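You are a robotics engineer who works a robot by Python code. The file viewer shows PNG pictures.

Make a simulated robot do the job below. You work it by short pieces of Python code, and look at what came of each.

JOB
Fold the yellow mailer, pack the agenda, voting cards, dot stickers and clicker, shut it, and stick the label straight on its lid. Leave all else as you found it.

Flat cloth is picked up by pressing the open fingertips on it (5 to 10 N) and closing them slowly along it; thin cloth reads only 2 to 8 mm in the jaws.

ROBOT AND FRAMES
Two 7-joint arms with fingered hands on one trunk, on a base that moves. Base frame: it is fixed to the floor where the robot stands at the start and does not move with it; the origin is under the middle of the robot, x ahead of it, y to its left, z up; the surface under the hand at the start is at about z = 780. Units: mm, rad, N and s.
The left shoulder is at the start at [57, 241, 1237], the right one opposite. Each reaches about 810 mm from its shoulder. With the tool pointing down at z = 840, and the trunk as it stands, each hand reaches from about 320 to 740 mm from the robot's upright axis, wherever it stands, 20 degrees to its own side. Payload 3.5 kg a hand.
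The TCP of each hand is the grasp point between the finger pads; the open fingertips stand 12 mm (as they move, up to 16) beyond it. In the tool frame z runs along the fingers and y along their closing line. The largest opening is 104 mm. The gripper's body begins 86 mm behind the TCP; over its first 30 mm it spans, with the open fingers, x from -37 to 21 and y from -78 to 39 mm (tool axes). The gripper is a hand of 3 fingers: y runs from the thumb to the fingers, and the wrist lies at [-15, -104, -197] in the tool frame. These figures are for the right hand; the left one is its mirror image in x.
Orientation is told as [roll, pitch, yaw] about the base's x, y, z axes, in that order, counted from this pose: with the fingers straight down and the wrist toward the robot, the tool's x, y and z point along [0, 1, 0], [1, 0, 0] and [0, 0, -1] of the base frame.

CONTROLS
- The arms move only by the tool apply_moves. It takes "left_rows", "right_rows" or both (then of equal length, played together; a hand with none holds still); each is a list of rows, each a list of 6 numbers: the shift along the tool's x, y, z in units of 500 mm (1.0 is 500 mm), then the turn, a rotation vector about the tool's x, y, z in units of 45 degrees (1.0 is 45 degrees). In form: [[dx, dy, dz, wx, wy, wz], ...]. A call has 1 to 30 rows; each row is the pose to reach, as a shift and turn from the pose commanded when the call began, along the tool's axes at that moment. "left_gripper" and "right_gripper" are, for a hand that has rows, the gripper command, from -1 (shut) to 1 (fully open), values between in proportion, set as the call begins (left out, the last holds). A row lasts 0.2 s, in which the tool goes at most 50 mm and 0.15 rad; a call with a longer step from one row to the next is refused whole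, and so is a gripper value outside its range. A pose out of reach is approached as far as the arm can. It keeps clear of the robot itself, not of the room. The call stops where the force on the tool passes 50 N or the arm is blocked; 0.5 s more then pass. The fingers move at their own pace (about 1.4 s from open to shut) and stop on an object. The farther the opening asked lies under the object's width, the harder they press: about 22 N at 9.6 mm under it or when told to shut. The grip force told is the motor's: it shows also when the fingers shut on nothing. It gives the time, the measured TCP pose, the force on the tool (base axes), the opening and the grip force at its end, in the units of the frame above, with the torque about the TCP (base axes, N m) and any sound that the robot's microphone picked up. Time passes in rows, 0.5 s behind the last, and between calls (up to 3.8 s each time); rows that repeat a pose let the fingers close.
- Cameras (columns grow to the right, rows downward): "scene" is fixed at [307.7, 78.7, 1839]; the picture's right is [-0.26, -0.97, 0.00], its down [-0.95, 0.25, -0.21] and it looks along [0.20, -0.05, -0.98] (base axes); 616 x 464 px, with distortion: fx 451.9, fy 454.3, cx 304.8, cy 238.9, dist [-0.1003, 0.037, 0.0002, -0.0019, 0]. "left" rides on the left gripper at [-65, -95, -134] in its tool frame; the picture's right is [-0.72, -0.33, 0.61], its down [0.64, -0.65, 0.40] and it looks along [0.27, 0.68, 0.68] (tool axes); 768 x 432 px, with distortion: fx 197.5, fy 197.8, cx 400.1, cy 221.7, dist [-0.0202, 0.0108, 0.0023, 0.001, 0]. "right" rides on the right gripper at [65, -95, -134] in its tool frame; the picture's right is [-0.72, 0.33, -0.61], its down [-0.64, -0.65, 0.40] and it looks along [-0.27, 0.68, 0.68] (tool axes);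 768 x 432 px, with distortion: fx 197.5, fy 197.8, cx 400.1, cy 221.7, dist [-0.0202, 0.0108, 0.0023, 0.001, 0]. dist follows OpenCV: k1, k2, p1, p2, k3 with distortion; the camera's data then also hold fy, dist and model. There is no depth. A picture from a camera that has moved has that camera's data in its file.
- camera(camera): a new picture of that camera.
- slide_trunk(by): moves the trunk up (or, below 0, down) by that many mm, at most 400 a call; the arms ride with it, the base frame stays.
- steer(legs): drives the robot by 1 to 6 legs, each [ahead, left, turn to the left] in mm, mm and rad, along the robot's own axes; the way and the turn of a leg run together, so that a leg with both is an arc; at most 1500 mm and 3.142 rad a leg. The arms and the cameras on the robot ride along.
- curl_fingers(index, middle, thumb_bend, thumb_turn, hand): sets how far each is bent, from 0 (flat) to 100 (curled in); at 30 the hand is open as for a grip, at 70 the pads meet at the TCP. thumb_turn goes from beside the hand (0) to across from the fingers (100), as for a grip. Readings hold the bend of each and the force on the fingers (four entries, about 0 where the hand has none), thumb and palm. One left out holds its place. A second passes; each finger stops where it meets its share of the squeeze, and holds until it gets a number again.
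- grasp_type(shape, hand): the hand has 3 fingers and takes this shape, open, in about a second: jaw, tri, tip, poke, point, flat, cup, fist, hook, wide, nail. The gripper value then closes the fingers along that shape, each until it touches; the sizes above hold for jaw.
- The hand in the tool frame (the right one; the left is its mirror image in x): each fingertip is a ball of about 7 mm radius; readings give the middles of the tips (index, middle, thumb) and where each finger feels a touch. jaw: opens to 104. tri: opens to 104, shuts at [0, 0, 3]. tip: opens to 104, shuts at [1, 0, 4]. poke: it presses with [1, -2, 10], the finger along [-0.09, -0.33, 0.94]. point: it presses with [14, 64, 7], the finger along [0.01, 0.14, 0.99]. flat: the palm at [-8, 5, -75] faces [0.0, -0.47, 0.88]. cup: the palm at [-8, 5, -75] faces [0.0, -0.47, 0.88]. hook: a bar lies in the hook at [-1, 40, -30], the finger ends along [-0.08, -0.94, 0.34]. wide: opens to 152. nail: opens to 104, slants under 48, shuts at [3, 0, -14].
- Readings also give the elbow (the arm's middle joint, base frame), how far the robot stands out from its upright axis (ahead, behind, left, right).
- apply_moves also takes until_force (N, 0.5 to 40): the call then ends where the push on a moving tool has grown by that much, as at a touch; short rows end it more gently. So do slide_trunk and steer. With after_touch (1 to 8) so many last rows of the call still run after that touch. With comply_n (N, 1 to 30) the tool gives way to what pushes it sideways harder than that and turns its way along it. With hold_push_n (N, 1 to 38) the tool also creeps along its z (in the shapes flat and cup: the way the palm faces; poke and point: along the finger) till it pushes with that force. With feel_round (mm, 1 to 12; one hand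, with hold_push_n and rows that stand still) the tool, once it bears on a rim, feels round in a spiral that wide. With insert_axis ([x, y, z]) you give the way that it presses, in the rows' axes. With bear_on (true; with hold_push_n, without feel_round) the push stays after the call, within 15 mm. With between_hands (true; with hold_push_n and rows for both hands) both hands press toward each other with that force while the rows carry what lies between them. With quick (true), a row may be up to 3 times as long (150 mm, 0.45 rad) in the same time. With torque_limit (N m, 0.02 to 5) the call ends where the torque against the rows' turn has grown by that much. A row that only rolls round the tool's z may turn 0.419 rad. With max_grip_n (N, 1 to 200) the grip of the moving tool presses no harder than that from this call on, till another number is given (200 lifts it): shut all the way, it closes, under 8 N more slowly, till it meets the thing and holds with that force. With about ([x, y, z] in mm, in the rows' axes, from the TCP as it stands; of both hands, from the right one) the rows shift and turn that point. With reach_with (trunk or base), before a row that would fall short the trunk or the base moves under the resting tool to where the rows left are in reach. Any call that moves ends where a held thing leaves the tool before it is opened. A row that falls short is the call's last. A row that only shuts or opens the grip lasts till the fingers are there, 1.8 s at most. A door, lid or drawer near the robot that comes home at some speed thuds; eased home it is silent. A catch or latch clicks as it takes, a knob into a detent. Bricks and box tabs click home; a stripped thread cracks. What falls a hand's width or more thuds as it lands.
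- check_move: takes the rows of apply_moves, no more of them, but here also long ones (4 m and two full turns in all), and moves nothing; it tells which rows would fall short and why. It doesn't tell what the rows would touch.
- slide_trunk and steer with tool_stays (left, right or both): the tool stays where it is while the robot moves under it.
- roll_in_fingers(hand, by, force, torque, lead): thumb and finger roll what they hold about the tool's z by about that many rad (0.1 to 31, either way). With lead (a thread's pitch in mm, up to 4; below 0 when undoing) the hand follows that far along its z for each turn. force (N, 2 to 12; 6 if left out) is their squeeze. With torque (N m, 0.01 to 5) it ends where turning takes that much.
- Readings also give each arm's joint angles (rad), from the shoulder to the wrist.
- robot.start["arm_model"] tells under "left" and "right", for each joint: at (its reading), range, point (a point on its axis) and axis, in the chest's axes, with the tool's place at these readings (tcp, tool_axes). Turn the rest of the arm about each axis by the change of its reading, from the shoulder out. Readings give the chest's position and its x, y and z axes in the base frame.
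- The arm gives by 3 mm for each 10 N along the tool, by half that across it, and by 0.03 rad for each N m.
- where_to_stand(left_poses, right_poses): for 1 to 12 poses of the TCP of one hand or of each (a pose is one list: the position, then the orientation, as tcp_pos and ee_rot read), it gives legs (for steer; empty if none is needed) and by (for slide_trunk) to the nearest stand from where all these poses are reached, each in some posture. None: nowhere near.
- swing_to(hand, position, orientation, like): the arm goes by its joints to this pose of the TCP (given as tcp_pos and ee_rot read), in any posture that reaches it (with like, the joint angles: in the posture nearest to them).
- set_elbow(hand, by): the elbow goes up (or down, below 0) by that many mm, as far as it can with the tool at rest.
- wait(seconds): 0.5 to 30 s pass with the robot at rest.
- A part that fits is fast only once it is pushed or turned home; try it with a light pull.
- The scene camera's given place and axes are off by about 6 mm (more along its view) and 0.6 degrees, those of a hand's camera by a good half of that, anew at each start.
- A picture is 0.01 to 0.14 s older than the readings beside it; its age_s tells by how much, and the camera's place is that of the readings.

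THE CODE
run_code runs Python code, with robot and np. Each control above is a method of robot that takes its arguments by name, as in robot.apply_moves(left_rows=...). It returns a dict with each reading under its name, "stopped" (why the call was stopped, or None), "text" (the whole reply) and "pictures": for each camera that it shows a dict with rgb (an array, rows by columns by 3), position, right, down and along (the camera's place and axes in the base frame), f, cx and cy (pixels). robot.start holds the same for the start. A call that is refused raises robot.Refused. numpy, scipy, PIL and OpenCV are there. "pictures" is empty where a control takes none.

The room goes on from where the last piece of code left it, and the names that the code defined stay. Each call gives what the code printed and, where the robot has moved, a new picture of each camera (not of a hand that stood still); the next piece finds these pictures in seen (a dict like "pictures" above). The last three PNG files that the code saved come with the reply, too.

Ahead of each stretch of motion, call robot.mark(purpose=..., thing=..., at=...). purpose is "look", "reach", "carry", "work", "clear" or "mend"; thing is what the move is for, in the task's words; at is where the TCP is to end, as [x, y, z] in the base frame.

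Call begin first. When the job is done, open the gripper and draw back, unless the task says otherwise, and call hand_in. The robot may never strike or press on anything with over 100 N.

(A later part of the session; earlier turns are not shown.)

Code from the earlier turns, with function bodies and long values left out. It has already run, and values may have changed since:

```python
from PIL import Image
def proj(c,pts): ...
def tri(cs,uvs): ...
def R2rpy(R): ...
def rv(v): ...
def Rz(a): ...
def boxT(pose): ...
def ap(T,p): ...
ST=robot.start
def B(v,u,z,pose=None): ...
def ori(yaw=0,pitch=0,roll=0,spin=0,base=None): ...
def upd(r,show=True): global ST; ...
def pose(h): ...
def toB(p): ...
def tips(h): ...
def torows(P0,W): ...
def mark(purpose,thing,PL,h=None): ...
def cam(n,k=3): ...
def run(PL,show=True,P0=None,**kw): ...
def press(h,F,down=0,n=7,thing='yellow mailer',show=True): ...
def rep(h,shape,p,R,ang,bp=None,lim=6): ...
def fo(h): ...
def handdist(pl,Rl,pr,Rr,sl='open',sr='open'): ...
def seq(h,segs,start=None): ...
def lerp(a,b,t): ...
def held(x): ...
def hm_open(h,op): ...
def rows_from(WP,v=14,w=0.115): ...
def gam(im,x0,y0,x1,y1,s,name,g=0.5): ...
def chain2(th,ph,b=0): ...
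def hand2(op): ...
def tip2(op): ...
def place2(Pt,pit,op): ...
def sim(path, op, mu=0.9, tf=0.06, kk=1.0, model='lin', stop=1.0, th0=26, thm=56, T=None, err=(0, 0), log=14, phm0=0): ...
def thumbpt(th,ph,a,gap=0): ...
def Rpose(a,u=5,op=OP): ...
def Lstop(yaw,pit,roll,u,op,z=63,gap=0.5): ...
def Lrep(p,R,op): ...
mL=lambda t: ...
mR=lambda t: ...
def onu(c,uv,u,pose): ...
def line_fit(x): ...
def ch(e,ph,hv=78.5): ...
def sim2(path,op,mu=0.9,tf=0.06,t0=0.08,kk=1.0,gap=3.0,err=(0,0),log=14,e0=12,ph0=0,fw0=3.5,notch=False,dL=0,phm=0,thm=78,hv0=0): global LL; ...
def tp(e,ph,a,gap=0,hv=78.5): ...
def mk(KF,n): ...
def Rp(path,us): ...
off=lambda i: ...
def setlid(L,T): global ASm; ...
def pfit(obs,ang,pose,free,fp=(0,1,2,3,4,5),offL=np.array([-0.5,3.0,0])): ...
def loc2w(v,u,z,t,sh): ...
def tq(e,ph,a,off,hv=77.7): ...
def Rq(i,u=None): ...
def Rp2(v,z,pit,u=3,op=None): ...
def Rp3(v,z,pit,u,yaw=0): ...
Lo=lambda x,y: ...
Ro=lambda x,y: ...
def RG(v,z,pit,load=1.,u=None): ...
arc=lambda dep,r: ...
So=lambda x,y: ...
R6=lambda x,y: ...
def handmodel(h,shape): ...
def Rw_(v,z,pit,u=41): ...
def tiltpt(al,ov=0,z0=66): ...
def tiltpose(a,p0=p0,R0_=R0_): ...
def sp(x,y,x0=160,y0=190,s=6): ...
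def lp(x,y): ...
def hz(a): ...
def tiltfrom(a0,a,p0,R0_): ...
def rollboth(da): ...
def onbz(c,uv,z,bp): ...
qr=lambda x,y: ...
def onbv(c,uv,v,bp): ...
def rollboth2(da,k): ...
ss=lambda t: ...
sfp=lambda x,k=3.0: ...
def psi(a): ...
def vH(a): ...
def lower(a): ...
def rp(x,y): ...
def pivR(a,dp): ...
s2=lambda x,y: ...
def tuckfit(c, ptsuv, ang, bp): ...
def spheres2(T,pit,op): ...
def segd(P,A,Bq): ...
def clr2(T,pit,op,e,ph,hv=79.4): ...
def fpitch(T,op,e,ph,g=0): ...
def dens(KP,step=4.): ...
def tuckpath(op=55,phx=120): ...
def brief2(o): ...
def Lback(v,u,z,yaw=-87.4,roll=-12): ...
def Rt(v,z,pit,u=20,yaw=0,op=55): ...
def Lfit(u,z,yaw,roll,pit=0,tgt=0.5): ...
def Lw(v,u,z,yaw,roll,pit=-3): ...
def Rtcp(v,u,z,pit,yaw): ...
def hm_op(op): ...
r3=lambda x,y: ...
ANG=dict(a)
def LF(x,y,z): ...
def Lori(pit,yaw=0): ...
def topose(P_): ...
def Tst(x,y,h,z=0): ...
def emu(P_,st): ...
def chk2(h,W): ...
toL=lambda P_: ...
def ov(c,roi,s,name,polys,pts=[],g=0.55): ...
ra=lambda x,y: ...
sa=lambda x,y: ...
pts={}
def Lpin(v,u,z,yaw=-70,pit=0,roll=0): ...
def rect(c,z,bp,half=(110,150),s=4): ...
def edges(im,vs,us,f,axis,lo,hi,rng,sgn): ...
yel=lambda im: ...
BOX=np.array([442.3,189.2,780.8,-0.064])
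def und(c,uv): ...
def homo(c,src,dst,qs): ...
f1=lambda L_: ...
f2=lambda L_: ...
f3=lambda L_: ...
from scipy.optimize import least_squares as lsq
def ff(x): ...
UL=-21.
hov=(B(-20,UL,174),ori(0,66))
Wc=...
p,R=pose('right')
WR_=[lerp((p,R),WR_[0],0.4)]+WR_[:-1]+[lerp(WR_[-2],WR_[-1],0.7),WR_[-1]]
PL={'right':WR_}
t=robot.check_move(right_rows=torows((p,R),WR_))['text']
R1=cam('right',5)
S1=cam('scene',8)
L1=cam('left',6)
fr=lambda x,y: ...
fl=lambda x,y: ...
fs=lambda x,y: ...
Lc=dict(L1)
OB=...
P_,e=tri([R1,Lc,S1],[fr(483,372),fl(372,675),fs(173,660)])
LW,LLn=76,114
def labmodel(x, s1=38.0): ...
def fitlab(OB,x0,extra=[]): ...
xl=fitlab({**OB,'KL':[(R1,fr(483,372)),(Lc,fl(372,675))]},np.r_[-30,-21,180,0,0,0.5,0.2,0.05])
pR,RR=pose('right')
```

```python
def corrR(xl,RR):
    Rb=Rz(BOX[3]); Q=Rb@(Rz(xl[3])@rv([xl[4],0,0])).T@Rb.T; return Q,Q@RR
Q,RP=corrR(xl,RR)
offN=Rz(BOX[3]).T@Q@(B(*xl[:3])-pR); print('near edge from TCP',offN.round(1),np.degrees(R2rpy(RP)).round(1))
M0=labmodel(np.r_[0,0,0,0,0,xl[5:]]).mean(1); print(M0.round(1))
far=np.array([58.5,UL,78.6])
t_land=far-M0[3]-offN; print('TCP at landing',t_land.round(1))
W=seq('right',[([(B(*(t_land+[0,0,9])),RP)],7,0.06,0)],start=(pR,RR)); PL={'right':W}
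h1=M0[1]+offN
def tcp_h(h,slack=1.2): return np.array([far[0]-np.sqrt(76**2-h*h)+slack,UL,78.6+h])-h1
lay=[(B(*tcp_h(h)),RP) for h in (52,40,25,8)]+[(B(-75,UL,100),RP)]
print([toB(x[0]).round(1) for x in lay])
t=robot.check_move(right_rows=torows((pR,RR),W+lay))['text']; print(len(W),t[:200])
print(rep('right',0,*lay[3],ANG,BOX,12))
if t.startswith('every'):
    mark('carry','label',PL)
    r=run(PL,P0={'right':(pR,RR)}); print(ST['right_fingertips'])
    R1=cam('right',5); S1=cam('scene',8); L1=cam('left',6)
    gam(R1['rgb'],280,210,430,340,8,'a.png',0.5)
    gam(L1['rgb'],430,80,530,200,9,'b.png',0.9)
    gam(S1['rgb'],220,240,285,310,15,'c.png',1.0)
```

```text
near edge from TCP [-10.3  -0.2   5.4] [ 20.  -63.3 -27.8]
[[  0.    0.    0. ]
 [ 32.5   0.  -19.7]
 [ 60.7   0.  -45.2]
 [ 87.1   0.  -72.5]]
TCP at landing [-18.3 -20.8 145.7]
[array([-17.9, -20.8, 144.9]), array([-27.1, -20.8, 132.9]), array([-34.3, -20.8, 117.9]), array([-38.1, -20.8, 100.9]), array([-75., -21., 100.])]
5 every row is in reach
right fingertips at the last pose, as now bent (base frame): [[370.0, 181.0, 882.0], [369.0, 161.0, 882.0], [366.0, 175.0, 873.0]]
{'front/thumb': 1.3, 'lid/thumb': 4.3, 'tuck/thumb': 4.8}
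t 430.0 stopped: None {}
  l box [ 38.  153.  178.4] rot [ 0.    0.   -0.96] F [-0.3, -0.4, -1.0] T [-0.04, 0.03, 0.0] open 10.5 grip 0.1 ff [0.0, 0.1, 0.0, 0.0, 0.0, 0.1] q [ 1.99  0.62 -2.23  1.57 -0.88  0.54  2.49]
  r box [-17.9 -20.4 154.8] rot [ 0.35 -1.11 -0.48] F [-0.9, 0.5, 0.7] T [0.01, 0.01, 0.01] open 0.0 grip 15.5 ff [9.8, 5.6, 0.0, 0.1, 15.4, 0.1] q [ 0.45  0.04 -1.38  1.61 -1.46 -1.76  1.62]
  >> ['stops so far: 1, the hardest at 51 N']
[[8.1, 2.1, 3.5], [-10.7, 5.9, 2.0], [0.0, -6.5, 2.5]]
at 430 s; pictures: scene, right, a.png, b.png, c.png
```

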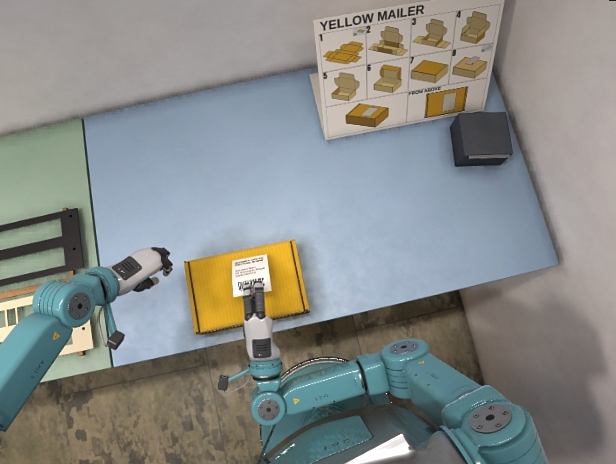

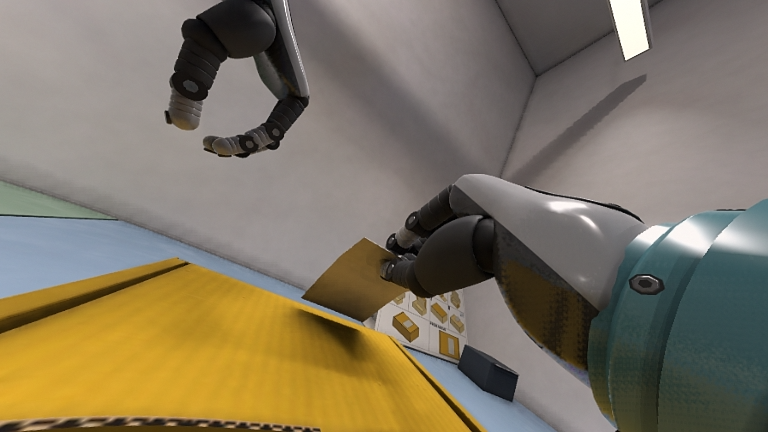

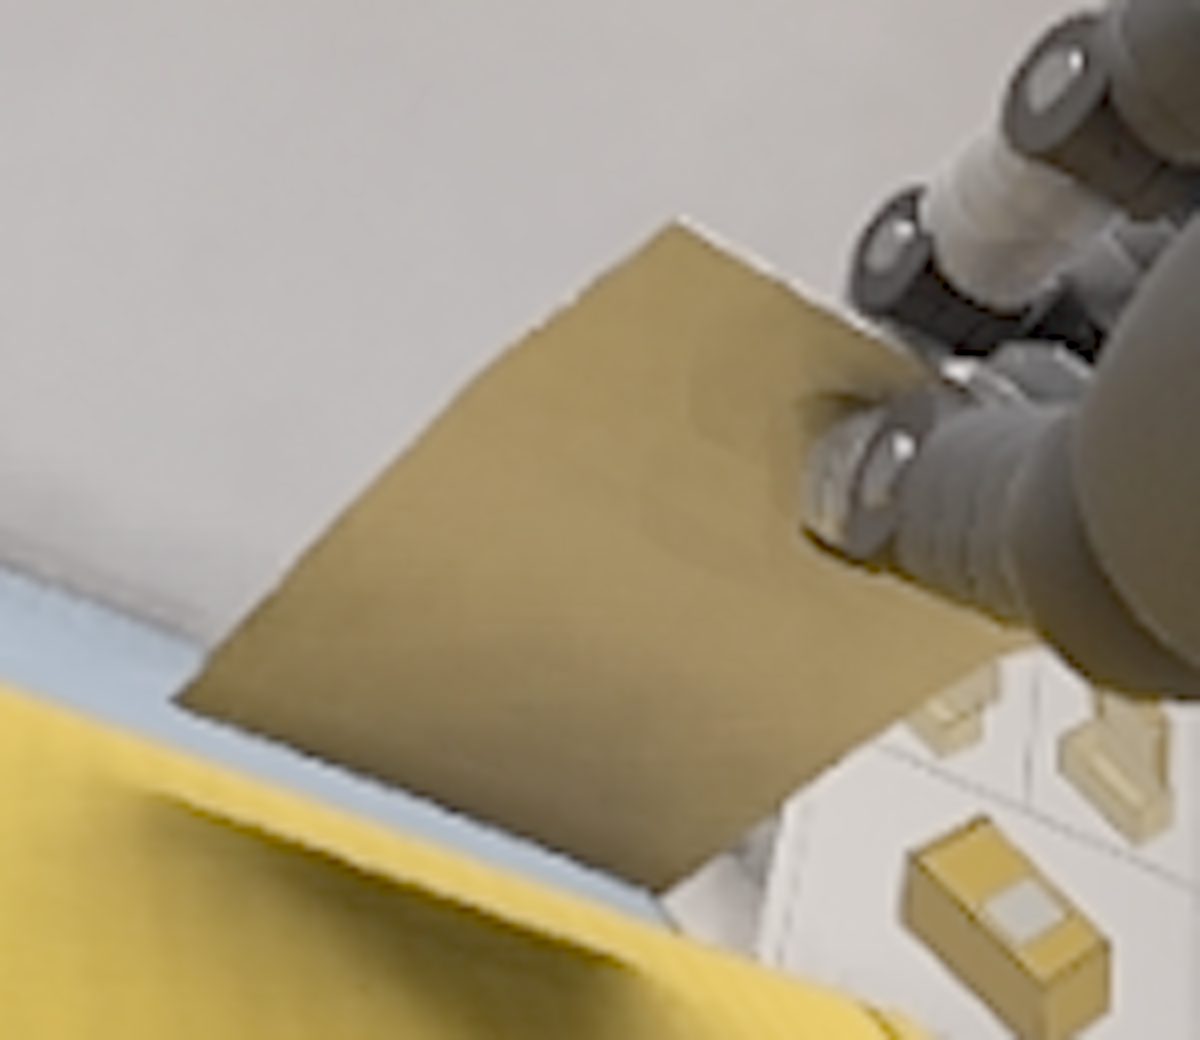

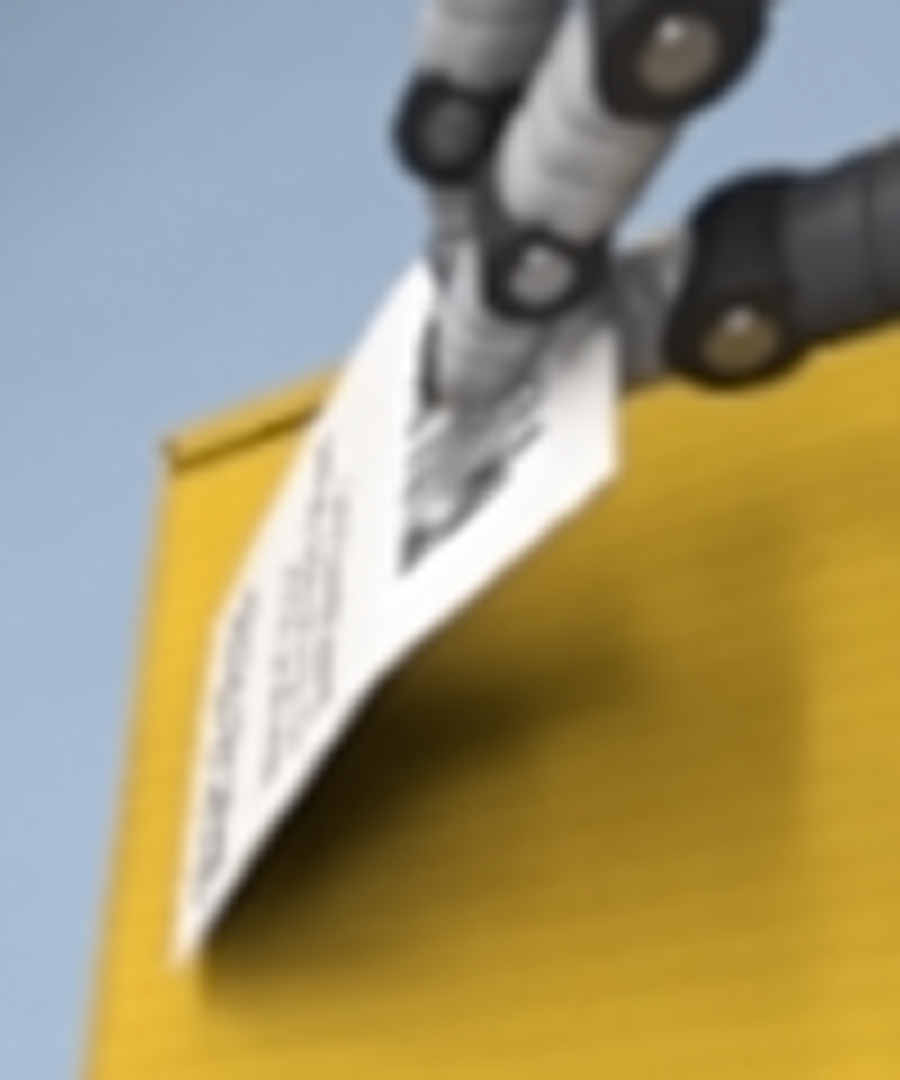

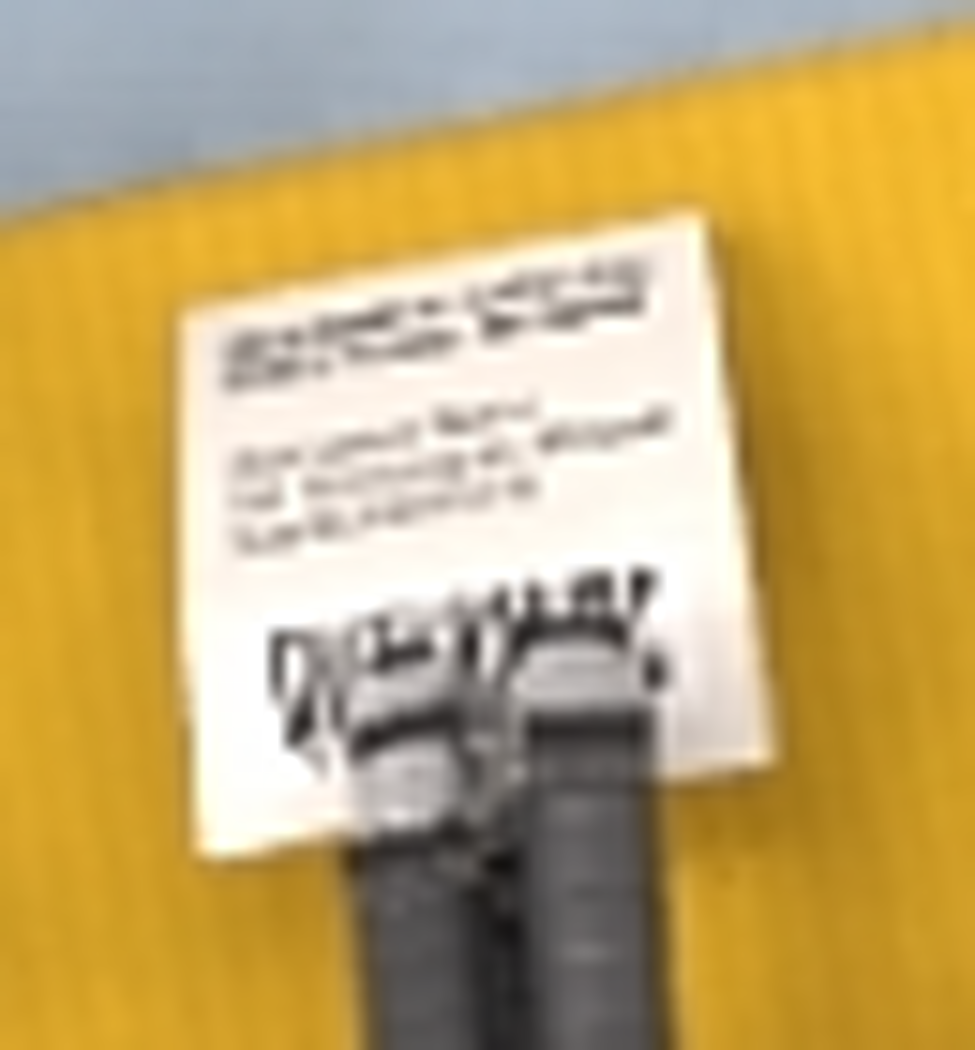

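```python
fl=lambda x,y:(430+x/9-0.5,80+y/9-0.5)
Lc=dict(L1); Lc['position']=np.array(L1['position'])-np.array([-0.5,3,0])
OB={'NL':[(R1,fr(678,218)),(Lc,fl(619,470)),(S1,fs(199,862))],
    'FL':[(R1,fr(168,700)),(Lc,fl(176,976)),(S1,fs(178,310))],
    'FR':[(R1,fr(663,897)),(Lc,fl(215,625)),(S1,fs(704,206))],
    'NR':[(S1,fs(781,764))],'KL':[(R1,fr(480,374)),(Lc,fl(378,680))]}
xl2=fitlab(OB,np.r_[-28,-21,160,0,0,xl[5:]]); print(labmodel(xl2).round(1))
im,vs,us=rect(S1,labmodel(xl2)[3,:,2].mean(),BOX)
print('far edge',edges(im,vs,us,lambda im:im[...,2],'v',50,68,range(-52,11,4),1),'lid back',edges(rect(S1,78,BOX)[0],vs,us,yel,'v',70,92,range(-100,101,10),1))
```

```text
near centre [-28.8 -20.7 159.7] yaw,roll,slope,b1,b2 [-0.3  0.4 31.5 10.2  5.4] res 1.3
[[[-28.6  17.3 160. ]
  [-29.  -58.6 159.4]]

 [[  3.8  17.3 140.1]
  [  3.4 -58.7 139.6]]

 [[ 32.2  17.4 114.8]
  [ 31.8 -58.6 114.3]]

 [[ 58.   17.5  87. ]
  [ 57.6 -58.5  86.4]]]
far edge (57.3, -0.22) lid back (78.6, 0.08)
at 430 s; pictures: none, as the robot has not moved
```

```python
pR,RR=pose('right')
Q,RP=corrR(xl2,RR); offN=Rz(BOX[3]).T@Q@(B(*xl2[:3])-pR); M0=labmodel(np.r_[0,0,0,0,0,xl2[5:]]).mean(1); h1=M0[1]+offN
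t_land=far-M0[3]-offN; print(t_land.round(1))
lay=[(B(*(t_land+[0,0,3.5])),RP),(B(*t_land),RP)]+[(B(*tcp_h(h)),RP) for h in (48,42,35,28,21,15,10.5,8.5)]
print([toB(x[0]).round(1).tolist() for x in lay])
WL_=seq('left',[([Lpin(44,70,165,-62),Lpin(42,-5,140,-68),Lpin(41,UL,102,-68)],24,0.1,2)],start=pose('left')); print(len(WL_))
n=max(len(lay),len(WL_)); WL_=[pose('left')]*(n-len(WL_))+WL_; lay=lay+[lay[-1]]*(n-len(lay))
PL={'right':lay,'left':WL_}
t=robot.check_move(right_rows=torows((pR,RR),lay),left_rows=torows(pose('left'),WL_))['text']; print(t[:100])
print([handdist(*a,*b,10,0) for a,b in list(zip(WL_,lay))[-3:]])
if t.startswith('every'):
    mark('carry','label',PL,'right')
    r=run(PL,P0={'right':(pR,RR),'left':pose('left')}); print(ST['right_fingertips'],toB(tips('left')).round(1))
    R1=cam('right',5); S1=cam('scene',8); L1=cam('left',6)
    gam(R1['rgb'],230,170,470,380,5,'a.png',0.5)
    gam(L1['rgb'],380,60,680,380,3.4,'b.png',0.9)
    gam(S1['rgb'],205,230,300,330,10,'c.png',1.0)
```

```text
[-17.3 -20.7 146.7]
[[-17.3, -20.7, 150.2], [-17.3, -20.7, 146.7], [-20.8, -20.7, 141.6], [-25.2, -20.7, 135.6], [-29.3, -20.7, 128.6], [-32.5, -20.7, 121.6], [-34.9, -20.7, 114.6], [-36.4, -20.7, 108.6], [-37.1, -20.7, 104.1], [-37.4, -20.7, 102.1]]
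10
every row is in reach
left fingertips at the last pose, as now bent (base frame): [[481.0, 152.0, 88
[(55.2, np.str_('thumb'), np.str_('index')), (51.4, np.str_('thumb'), np.str_('index')), (49.3, np.str_('thumb'), np.str_('index'))]
t 432.5 stopped: None {}
  l box [ 41.8 -20.5 108.4] rot [ 0.   -0.   -1.25] F [0.5, -1.1, 0.5] T [-0.01, 0.0, 0.02] open 10.4 grip 0.0 ff [0.0, 0.0, 0.1, 0.0, 0.0, 0.1] q [ 1.77  0.2  -2.15  1.37 -0.89  0.46  2.43]
  r box [-38.6 -19.8 101.2] rot [ 0.34 -1.11 -0.48] F [0.1, -0.3, 0.6] T [0.02, -0.01, 0.0] open 0.0 grip 16.1 ff [9.9, 5.6, 0.0, 0.0, 15.4, 0.0] q [ 0.39  0.01 -1.41  1.43 -1.49 -1.78  1.78]
  >> ['stops so far: 1, the hardest at 51 N']
[[8.1, 2.1, 3.5], [-10.7, 5.9, 2.0], [0.0, -6.5, 2.5]] [[ 40.6 -34.  103.9]
 [ 56.2 -27.8 104.8]
 [ 37.   -8.7 105.7]]
at 432 s; pictures: scene, right, left, a.png, b.png, c.png
```

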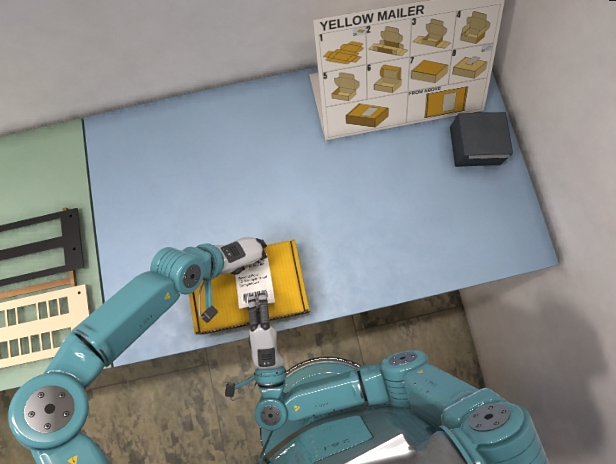

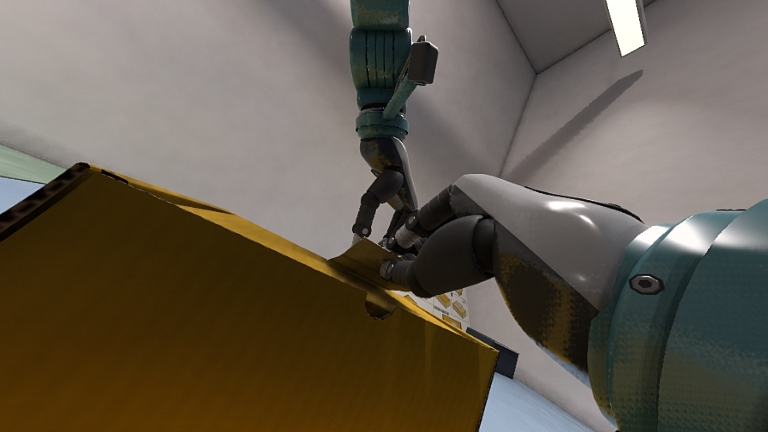

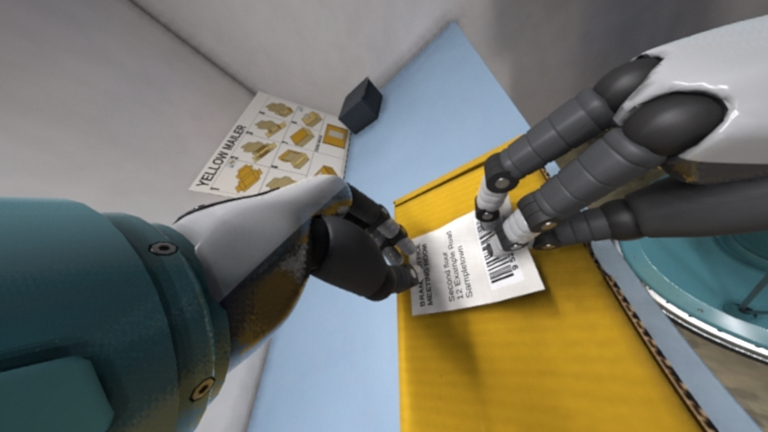

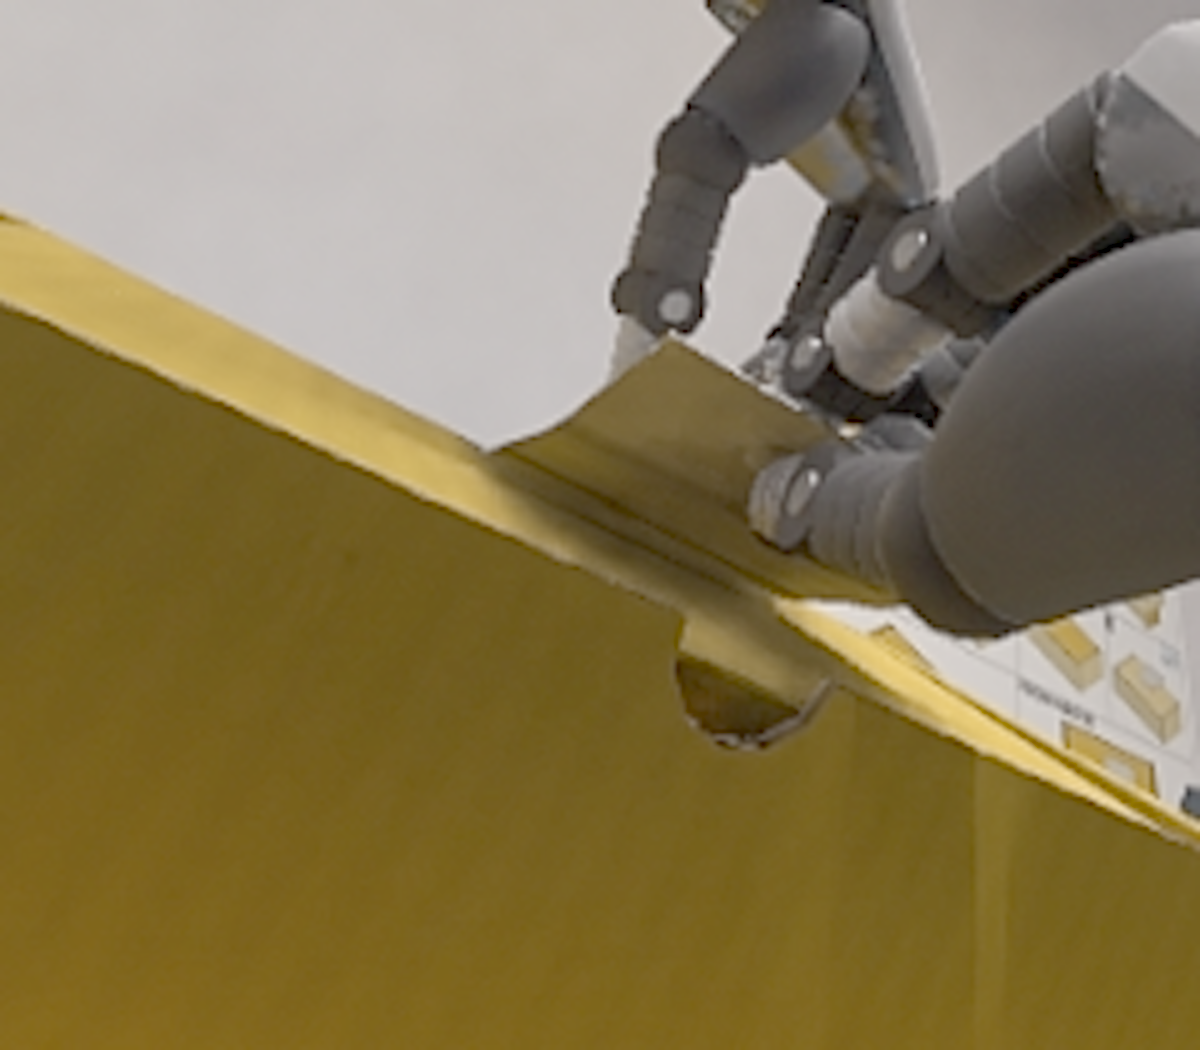

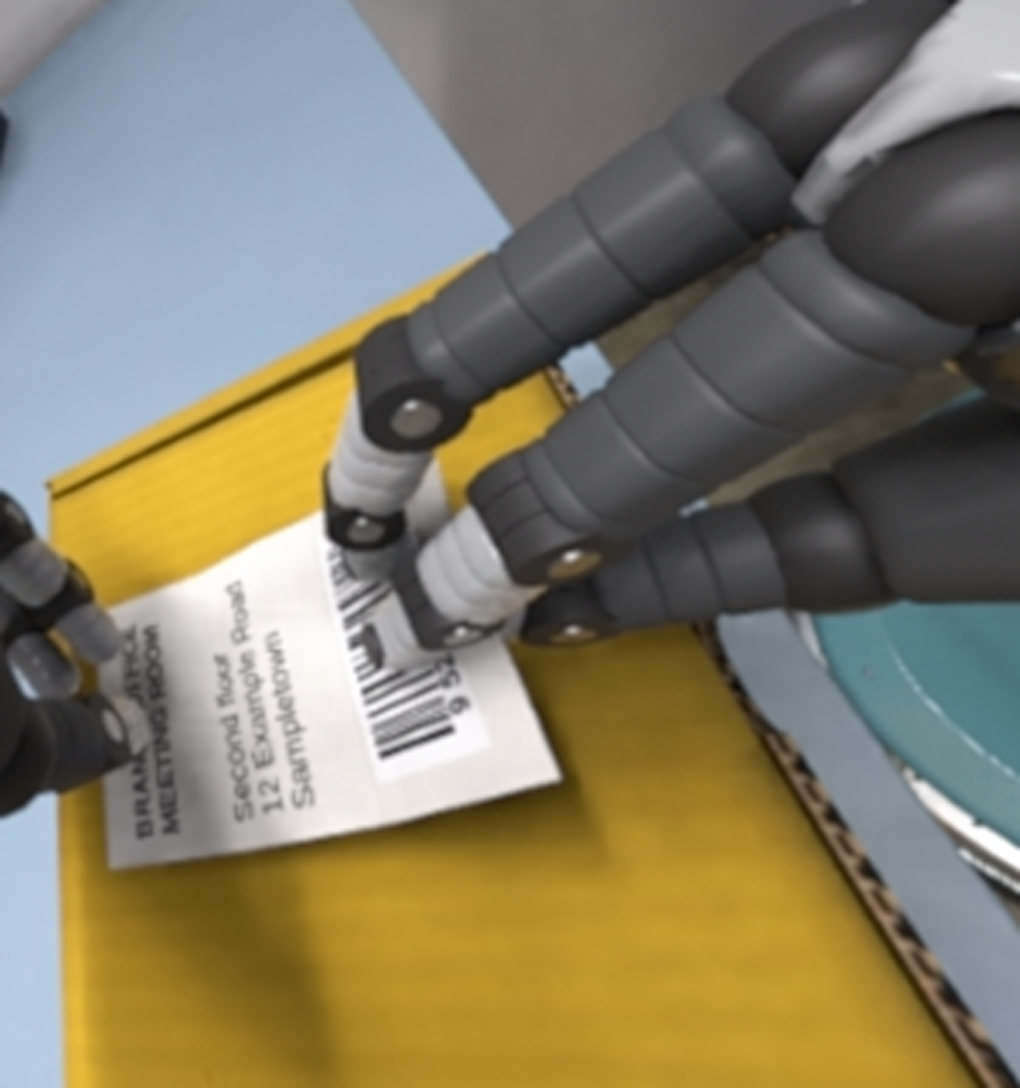

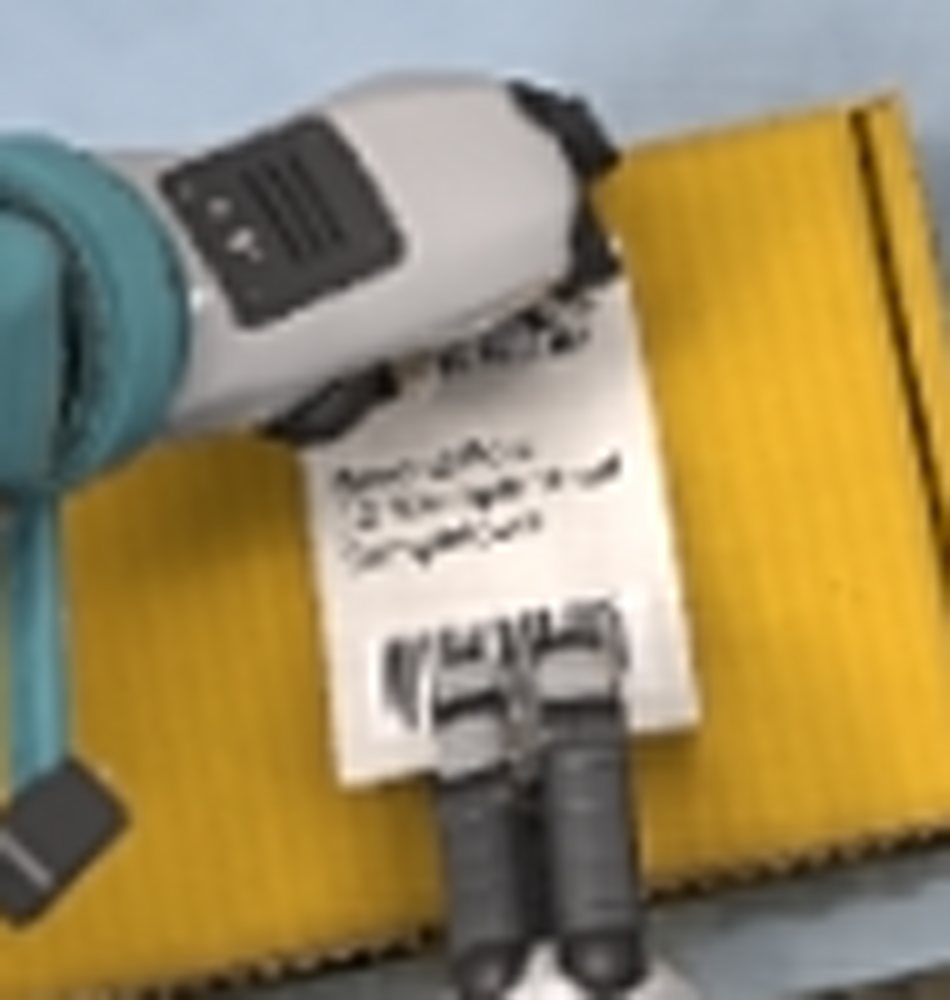

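```python
zf=lambda V: np.interp(V,[-50,-17,21,60],[107,87,79,78.6])
im,vs,us=rect(S1,zf,BOX); blu=lambda im:im[...,2]
print('left',edges(im,vs,us,blu,'u',8,26,range(-44,18,3),1),'right',edges(im,vs,us,blu,'u',-68,-52,range(-44,44,3),-1))
Lc=dict(L1); Lc['position']=np.array(L1['position'])-np.array([-0.5,3,0])
im2,_,_=rect(Lc,zf,BOX)
print('L: left',edges(im2,vs,us,blu,'u',8,26,range(-40,52,3),1),'far',edges(im2,vs,us,blu,'v',50,68,range(0,15,2),1),'lid back',edges(rect(Lc,78.4,BOX)[0],vs,us,yel,'v',70,92,range(5,90,5),1))
Image.fromarray(np.concatenate([im,im2],0)[:,200:1000].clip(0,255).astype(np.uint8)).resize((600,1320)).save('a.png')
```

```text
left (19.0, -0.76) right (-57.6, -0.62)
L: left (16.9, 0.29) far (61.5, -0.49) lid back (78.6, -0.25)
at 432 s; pictures: a.png
```

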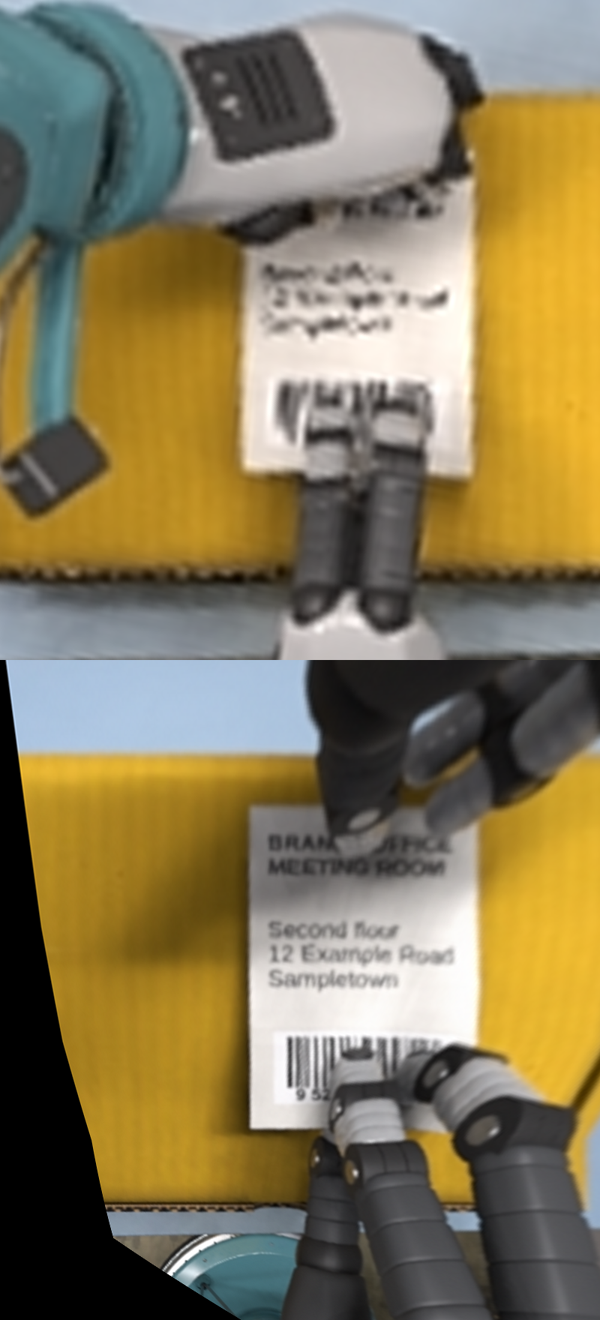

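```python
r=press('left',7,down=15,n=8,thing='label')
print(toB(tips('left')).round(1),r.get('left_touch'))
```

```text
t 434.2 stopped: None {}
  l box [ 41.6 -20.9  89. ] rot [ 0.   -0.   -1.25] F [-1.8, 0.7, 7.9] T [0.08, 0.07, 0.0] open 10.5 grip 0.1 ff [0.6, 0.1, 0.0, 0.0, 6.8, 0.0] q [ 1.72  0.18 -2.16  1.34 -0.89  0.44  2.4 ]
  r box [-38.5 -19.8 101.2] rot [ 0.34 -1.11 -0.47] F [2.0, 0.3, -0.5] T [-0.03, -0.02, 0.03] open 0.0 grip 16.2 ff [9.3, 6.4, 0.1, 0.0, 15.3, 0.0] q [ 0.39  0.01 -1.41  1.43 -1.49 -1.78  1.78]
  >> ['stops so far: 1, the hardest at 51 N']
[[ 40.4 -34.4  84.5]
 [ 56.  -28.2  85.4]
 [ 36.8  -9.1  86.3]] [[-9.5, 12.6, 12.0], None, [-3.3, -16.2, 13.1]]
at 434 s; pictures: scene, left
```

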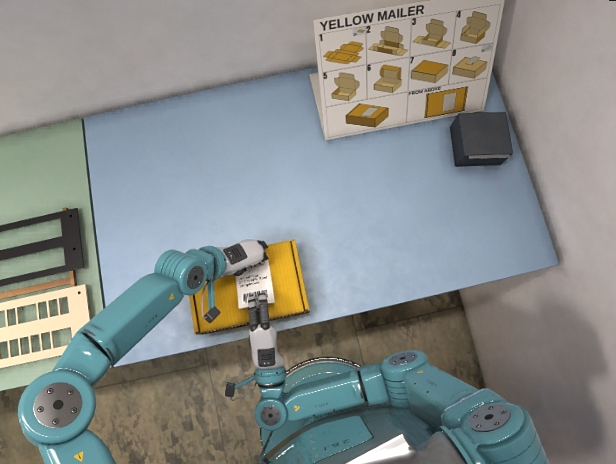

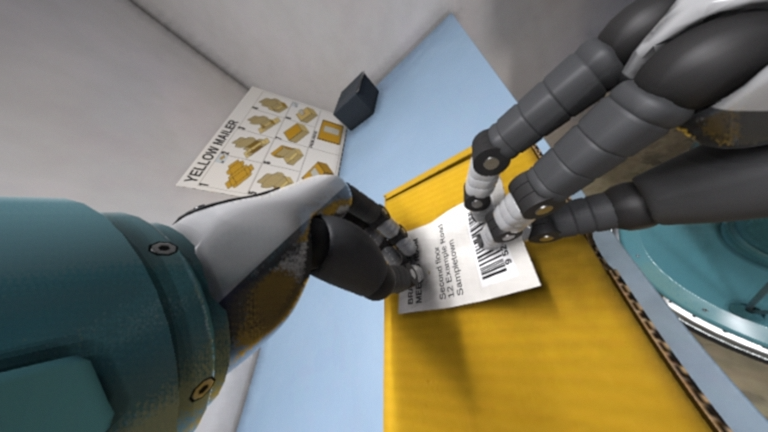

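```python
pR,RR=pose('right'); b0=toB(pR); vdir=B(1,0,0)-B(0,0,0)
W=[(pR+[0,0,1.5]+vdir*0.7,RR),(pR+[0,0,3]+vdir*0.7,RR),(pR+[0,0,4],RR)]
W+=seq('right',[([(B(-70,b0[1],b0[2]+4.5),RR)],11,0.1,0)],start=W[-1])
park=(np.array([545,-150,950.]),ori(-2,42))
W+=seq('right',[([(B(-68,b0[1]-2,138),lerp((pR,RR),(pR,ori(0,55)),0.4)[1]),(B(-10,-95,180),ori(0,52)),(B(55,-220,185),ori(0,46)),park],36,0.12,2)],start=W[-1])
PL={'right':W}; t=robot.check_move(right_rows=torows((pR,RR),W))['text']; print(len(W),t[:200])
pL,RL=pose('left')
print([handdist(pL,RL,*x,10,12)[0] for x in W]); print([rep('right',12,*x,ANG,BOX,4) for x in W[:9]])
```

```text
20 right hand would fall short: row 10, 11, 12 (row 10: the arm would meet the robot's body; short by 6.0 mm and 0.017 rad; another posture of the arm reaches the last pose; with reach_with the robot loo
[43.9, 43.6, 44.1, 49.8, 59.5, 69.0, 73.3, 61.4, 55.8, 49.5, 40.6, 48.9, 72.0, 101.4, 133.0, 161.4, 166.6, 176.3, 186.9, 192.7]
[{'front/thumb': 2.5, 'lid/thumb': 3.2}, {'front/thumb': 3.9}, {}, {'front/thumb': 3.4}, {'front/thumb': 2.6}, {}, {}, {}, {}]
at 434 s; pictures: scene
```

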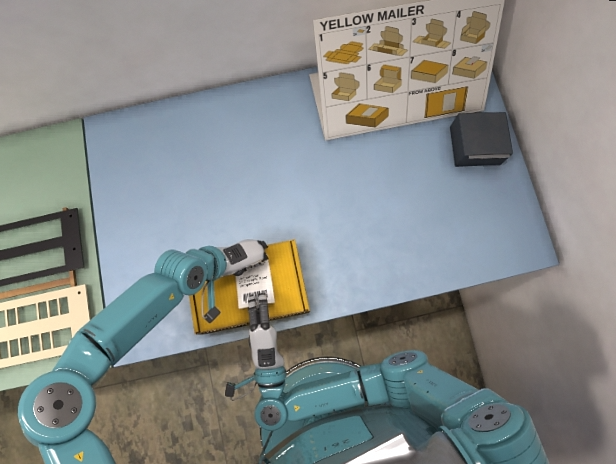

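```python
W=[(pR+[0,0,1.5]+vdir*0.7,RR),(pR+[0,0,3]+vdir*0.7,RR),(pR+[0,0,4],RR)]
W+=seq('right',[([(B(-68,b0[1],b0[2]+5),RR)],11,0.1,0)],start=W[-1])
Ri=lambda t,pit:lerp((pR,RR),(pR,ori(0,pit)),t)[1]
tail=seq('right',[([(B(-62,b0[1]-1,136),Ri(0.25,50)),(B(-15,-70,168),Ri(0.6,48)),(B(40,-170,180),Ri(1,46)),park],36,0.12,2)],start=W[-1])
W+=tail
PL={'right':W}; t=robot.check_move(right_rows=torows((pR,RR),W))['text']; print(len(W),t[:200])
hd=[handdist(pL,RL,*x,10,12)[0] for x in W]; print(hd)
if t.startswith('every') and min(hd)>20:
    mark('clear','label',PL)
    r=run(PL,P0={'right':(pR,RR)},right_gripper=2*13/152-1)
    S1=cam('scene',6); L1=cam('left',6)
    gam(L1['rgb'],380,100,680,400,3.4,'b.png',0.9)
    gam(S1['rgb'],205,230,300,330,10,'c.png',1.0)
```

```text
20 every row is in reach
right fingertips at the last pose, as now bent (base frame): [[547.0, -144.0, 949.0], [548.0, -163.0, 951.0], [539.0, -150.0, 944.0]]
[43.9, 43.6, 44.1, 49.4, 58.5, 67.3, 71.3, 59.8, 52.2, 40.3, 30.4, 41.2, 66.8, 97.4, 129.2, 152.2, 159.9, 173.0, 185.9, 192.7]
t 438.8 stopped: None {}
  l box [ 42.2 -21.1  89.4] rot [ 0.01 -0.   -1.25] F [1.7, -0.4, 4.7] T [0.09, 0.05, -0.02] open 9.5 grip 0.1 ff [0.2, 0.0, 0.0, 0.0, 5.3, 0.0] q [ 1.72  0.18 -2.15  1.34 -0.89  0.44  2.4 ]
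  r box [ 121.8 -333.2  169.4] rot [ 0.01 -0.74 -0.11] F [-0.1, -0.4, -0.5] T [0.0, 0.0, 0.0] open 13.9 grip 0.1 ff [0.0, 0.1, 0.0, 0.0, 0.3, 0.1] q [ 0.27  1.17 -0.72  2.24 -0.52 -1.17  1.66]
  >> ['stops so far: 1, the hardest at 51 N']
at 439 s; pictures: scene, right, b.png, c.png
```

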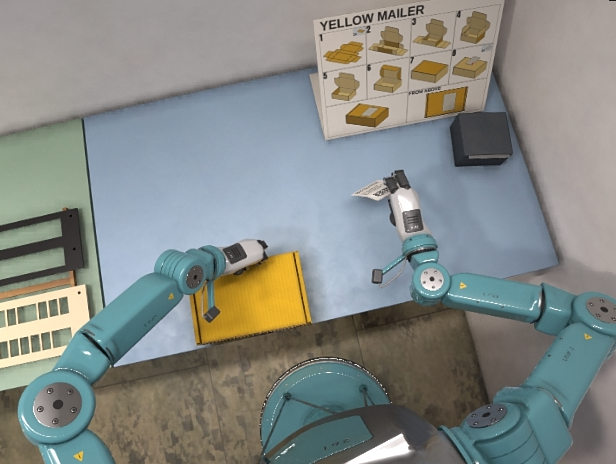

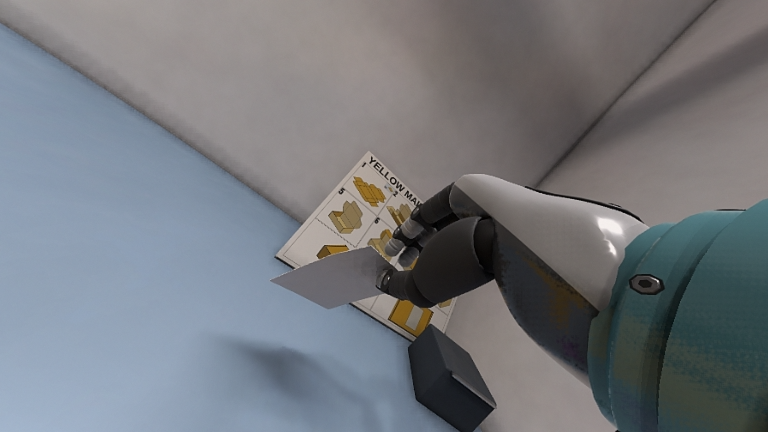

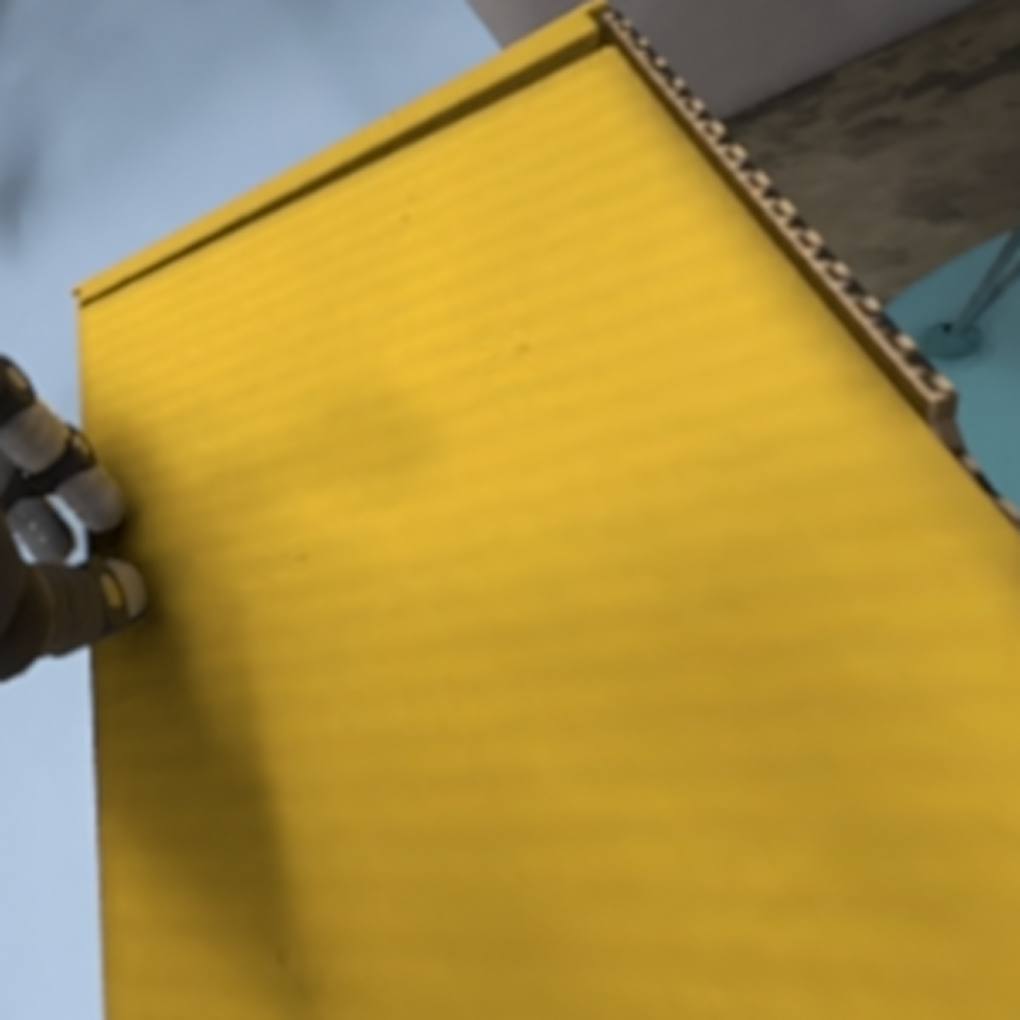

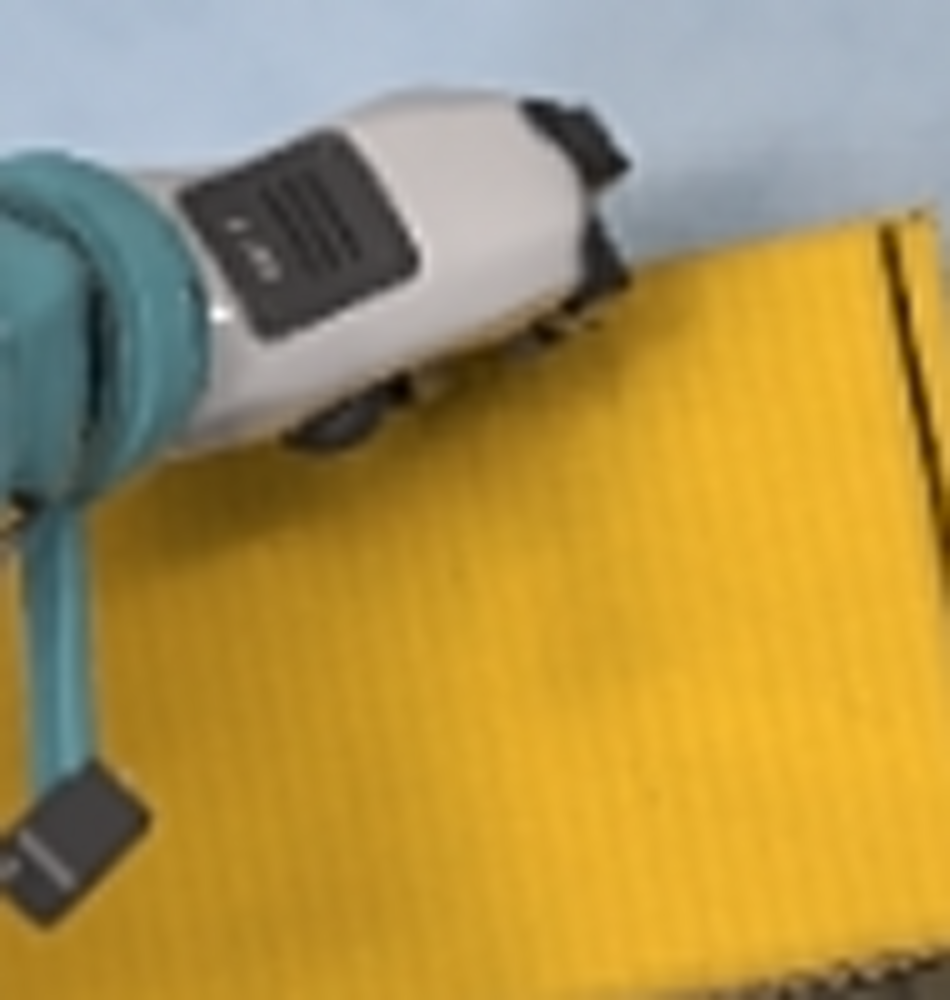

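```python
print(r['text'])
R1=cam('right',6); S1=cam('scene',6); L1=cam('left',4)
gam(R1['rgb'],255,205,445,335,6,'a.png',0.55)
gam(S1['rgb'],340,155,430,235,12,'b.png',0.9)
gam(S1['rgb'],175,225,325,365,7,'c.png',0.8)
```

```text
t: 438.8
left_tcp_pos: [483.1, 165.4, 870.2]
left_ee_rot: [0.007, -0.005, -1.251]
left_contact_force: [1.7, -0.4, 4.7]
left_still pressing with: 7
left_ft_torque: [0.09, 0.05, -0.02]
left_opening: 9.5
left_grasp_force: 0.1
left_shape: jaw
left_bend: [67.0, 66.0, 66.0, 100.0]
left_finger forces: [0.2, 0.0, 0.0, 0.0, 5.3, 0.0]
left_fingertips: [[-6.2, 12.1, 4.5], [10.6, 12.2, 3.7], [-0.1, -12.7, 2.7]]
left_touch: [-, -, [-2.5, -16.5, 11.5]]
left_joint angles: [1.724, 0.185, -2.155, 1.339, -0.89, 0.445, 2.402]
left_elbow: [293.9, 438.2, 1208.1]
right_tcp_pos: [542.5, -151.1, 950.2]
right_ee_rot: [0.007, -0.741, -0.107]
right_contact_force: [-0.1, -0.4, -0.5]
right_ft_torque: [0.0, 0.0, 0.0]
right_opening: 13.9
right_grasp_force: 0.1
right_shape: wide
right_bend: [66.0, 65.0, 65.0, 100.0]
right_finger forces: [0.0, 0.1, 0.0, 0.0, 0.3, 0.1]
right_fingertips: [[6.4, 13.3, 3.8], [-10.7, 13.7, 4.7], [-0.1, -15.9, 3.1]]
right_touch: [-, -, [2.3, -8.3, 4.4]]
right_joint angles: [0.272, 1.169, -0.724, 2.241, -0.517, -1.173, 1.655]
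right_elbow: [184.6, -376.6, 1082.9]
right joints allow a turn about the tool's z of: [2.967, -1.047]
trunk travel left (down, up): [-311.0, 443.0]
robot x, y, heading: [-17.3, 101.7, 0.194]
stands out: [555.0, 240.0, 347.0, 585.0]
chest position: [28.8, 111.4, 1216.2]
chest axes: [[0.975, 0.1877, -0.1191], [-0.189, 0.982, 0.0], [0.1169, 0.0225, 0.9929]]
stops so far: 1, the hardest at 51 N
at 439 s; pictures: a.png, b.png, c.png
```

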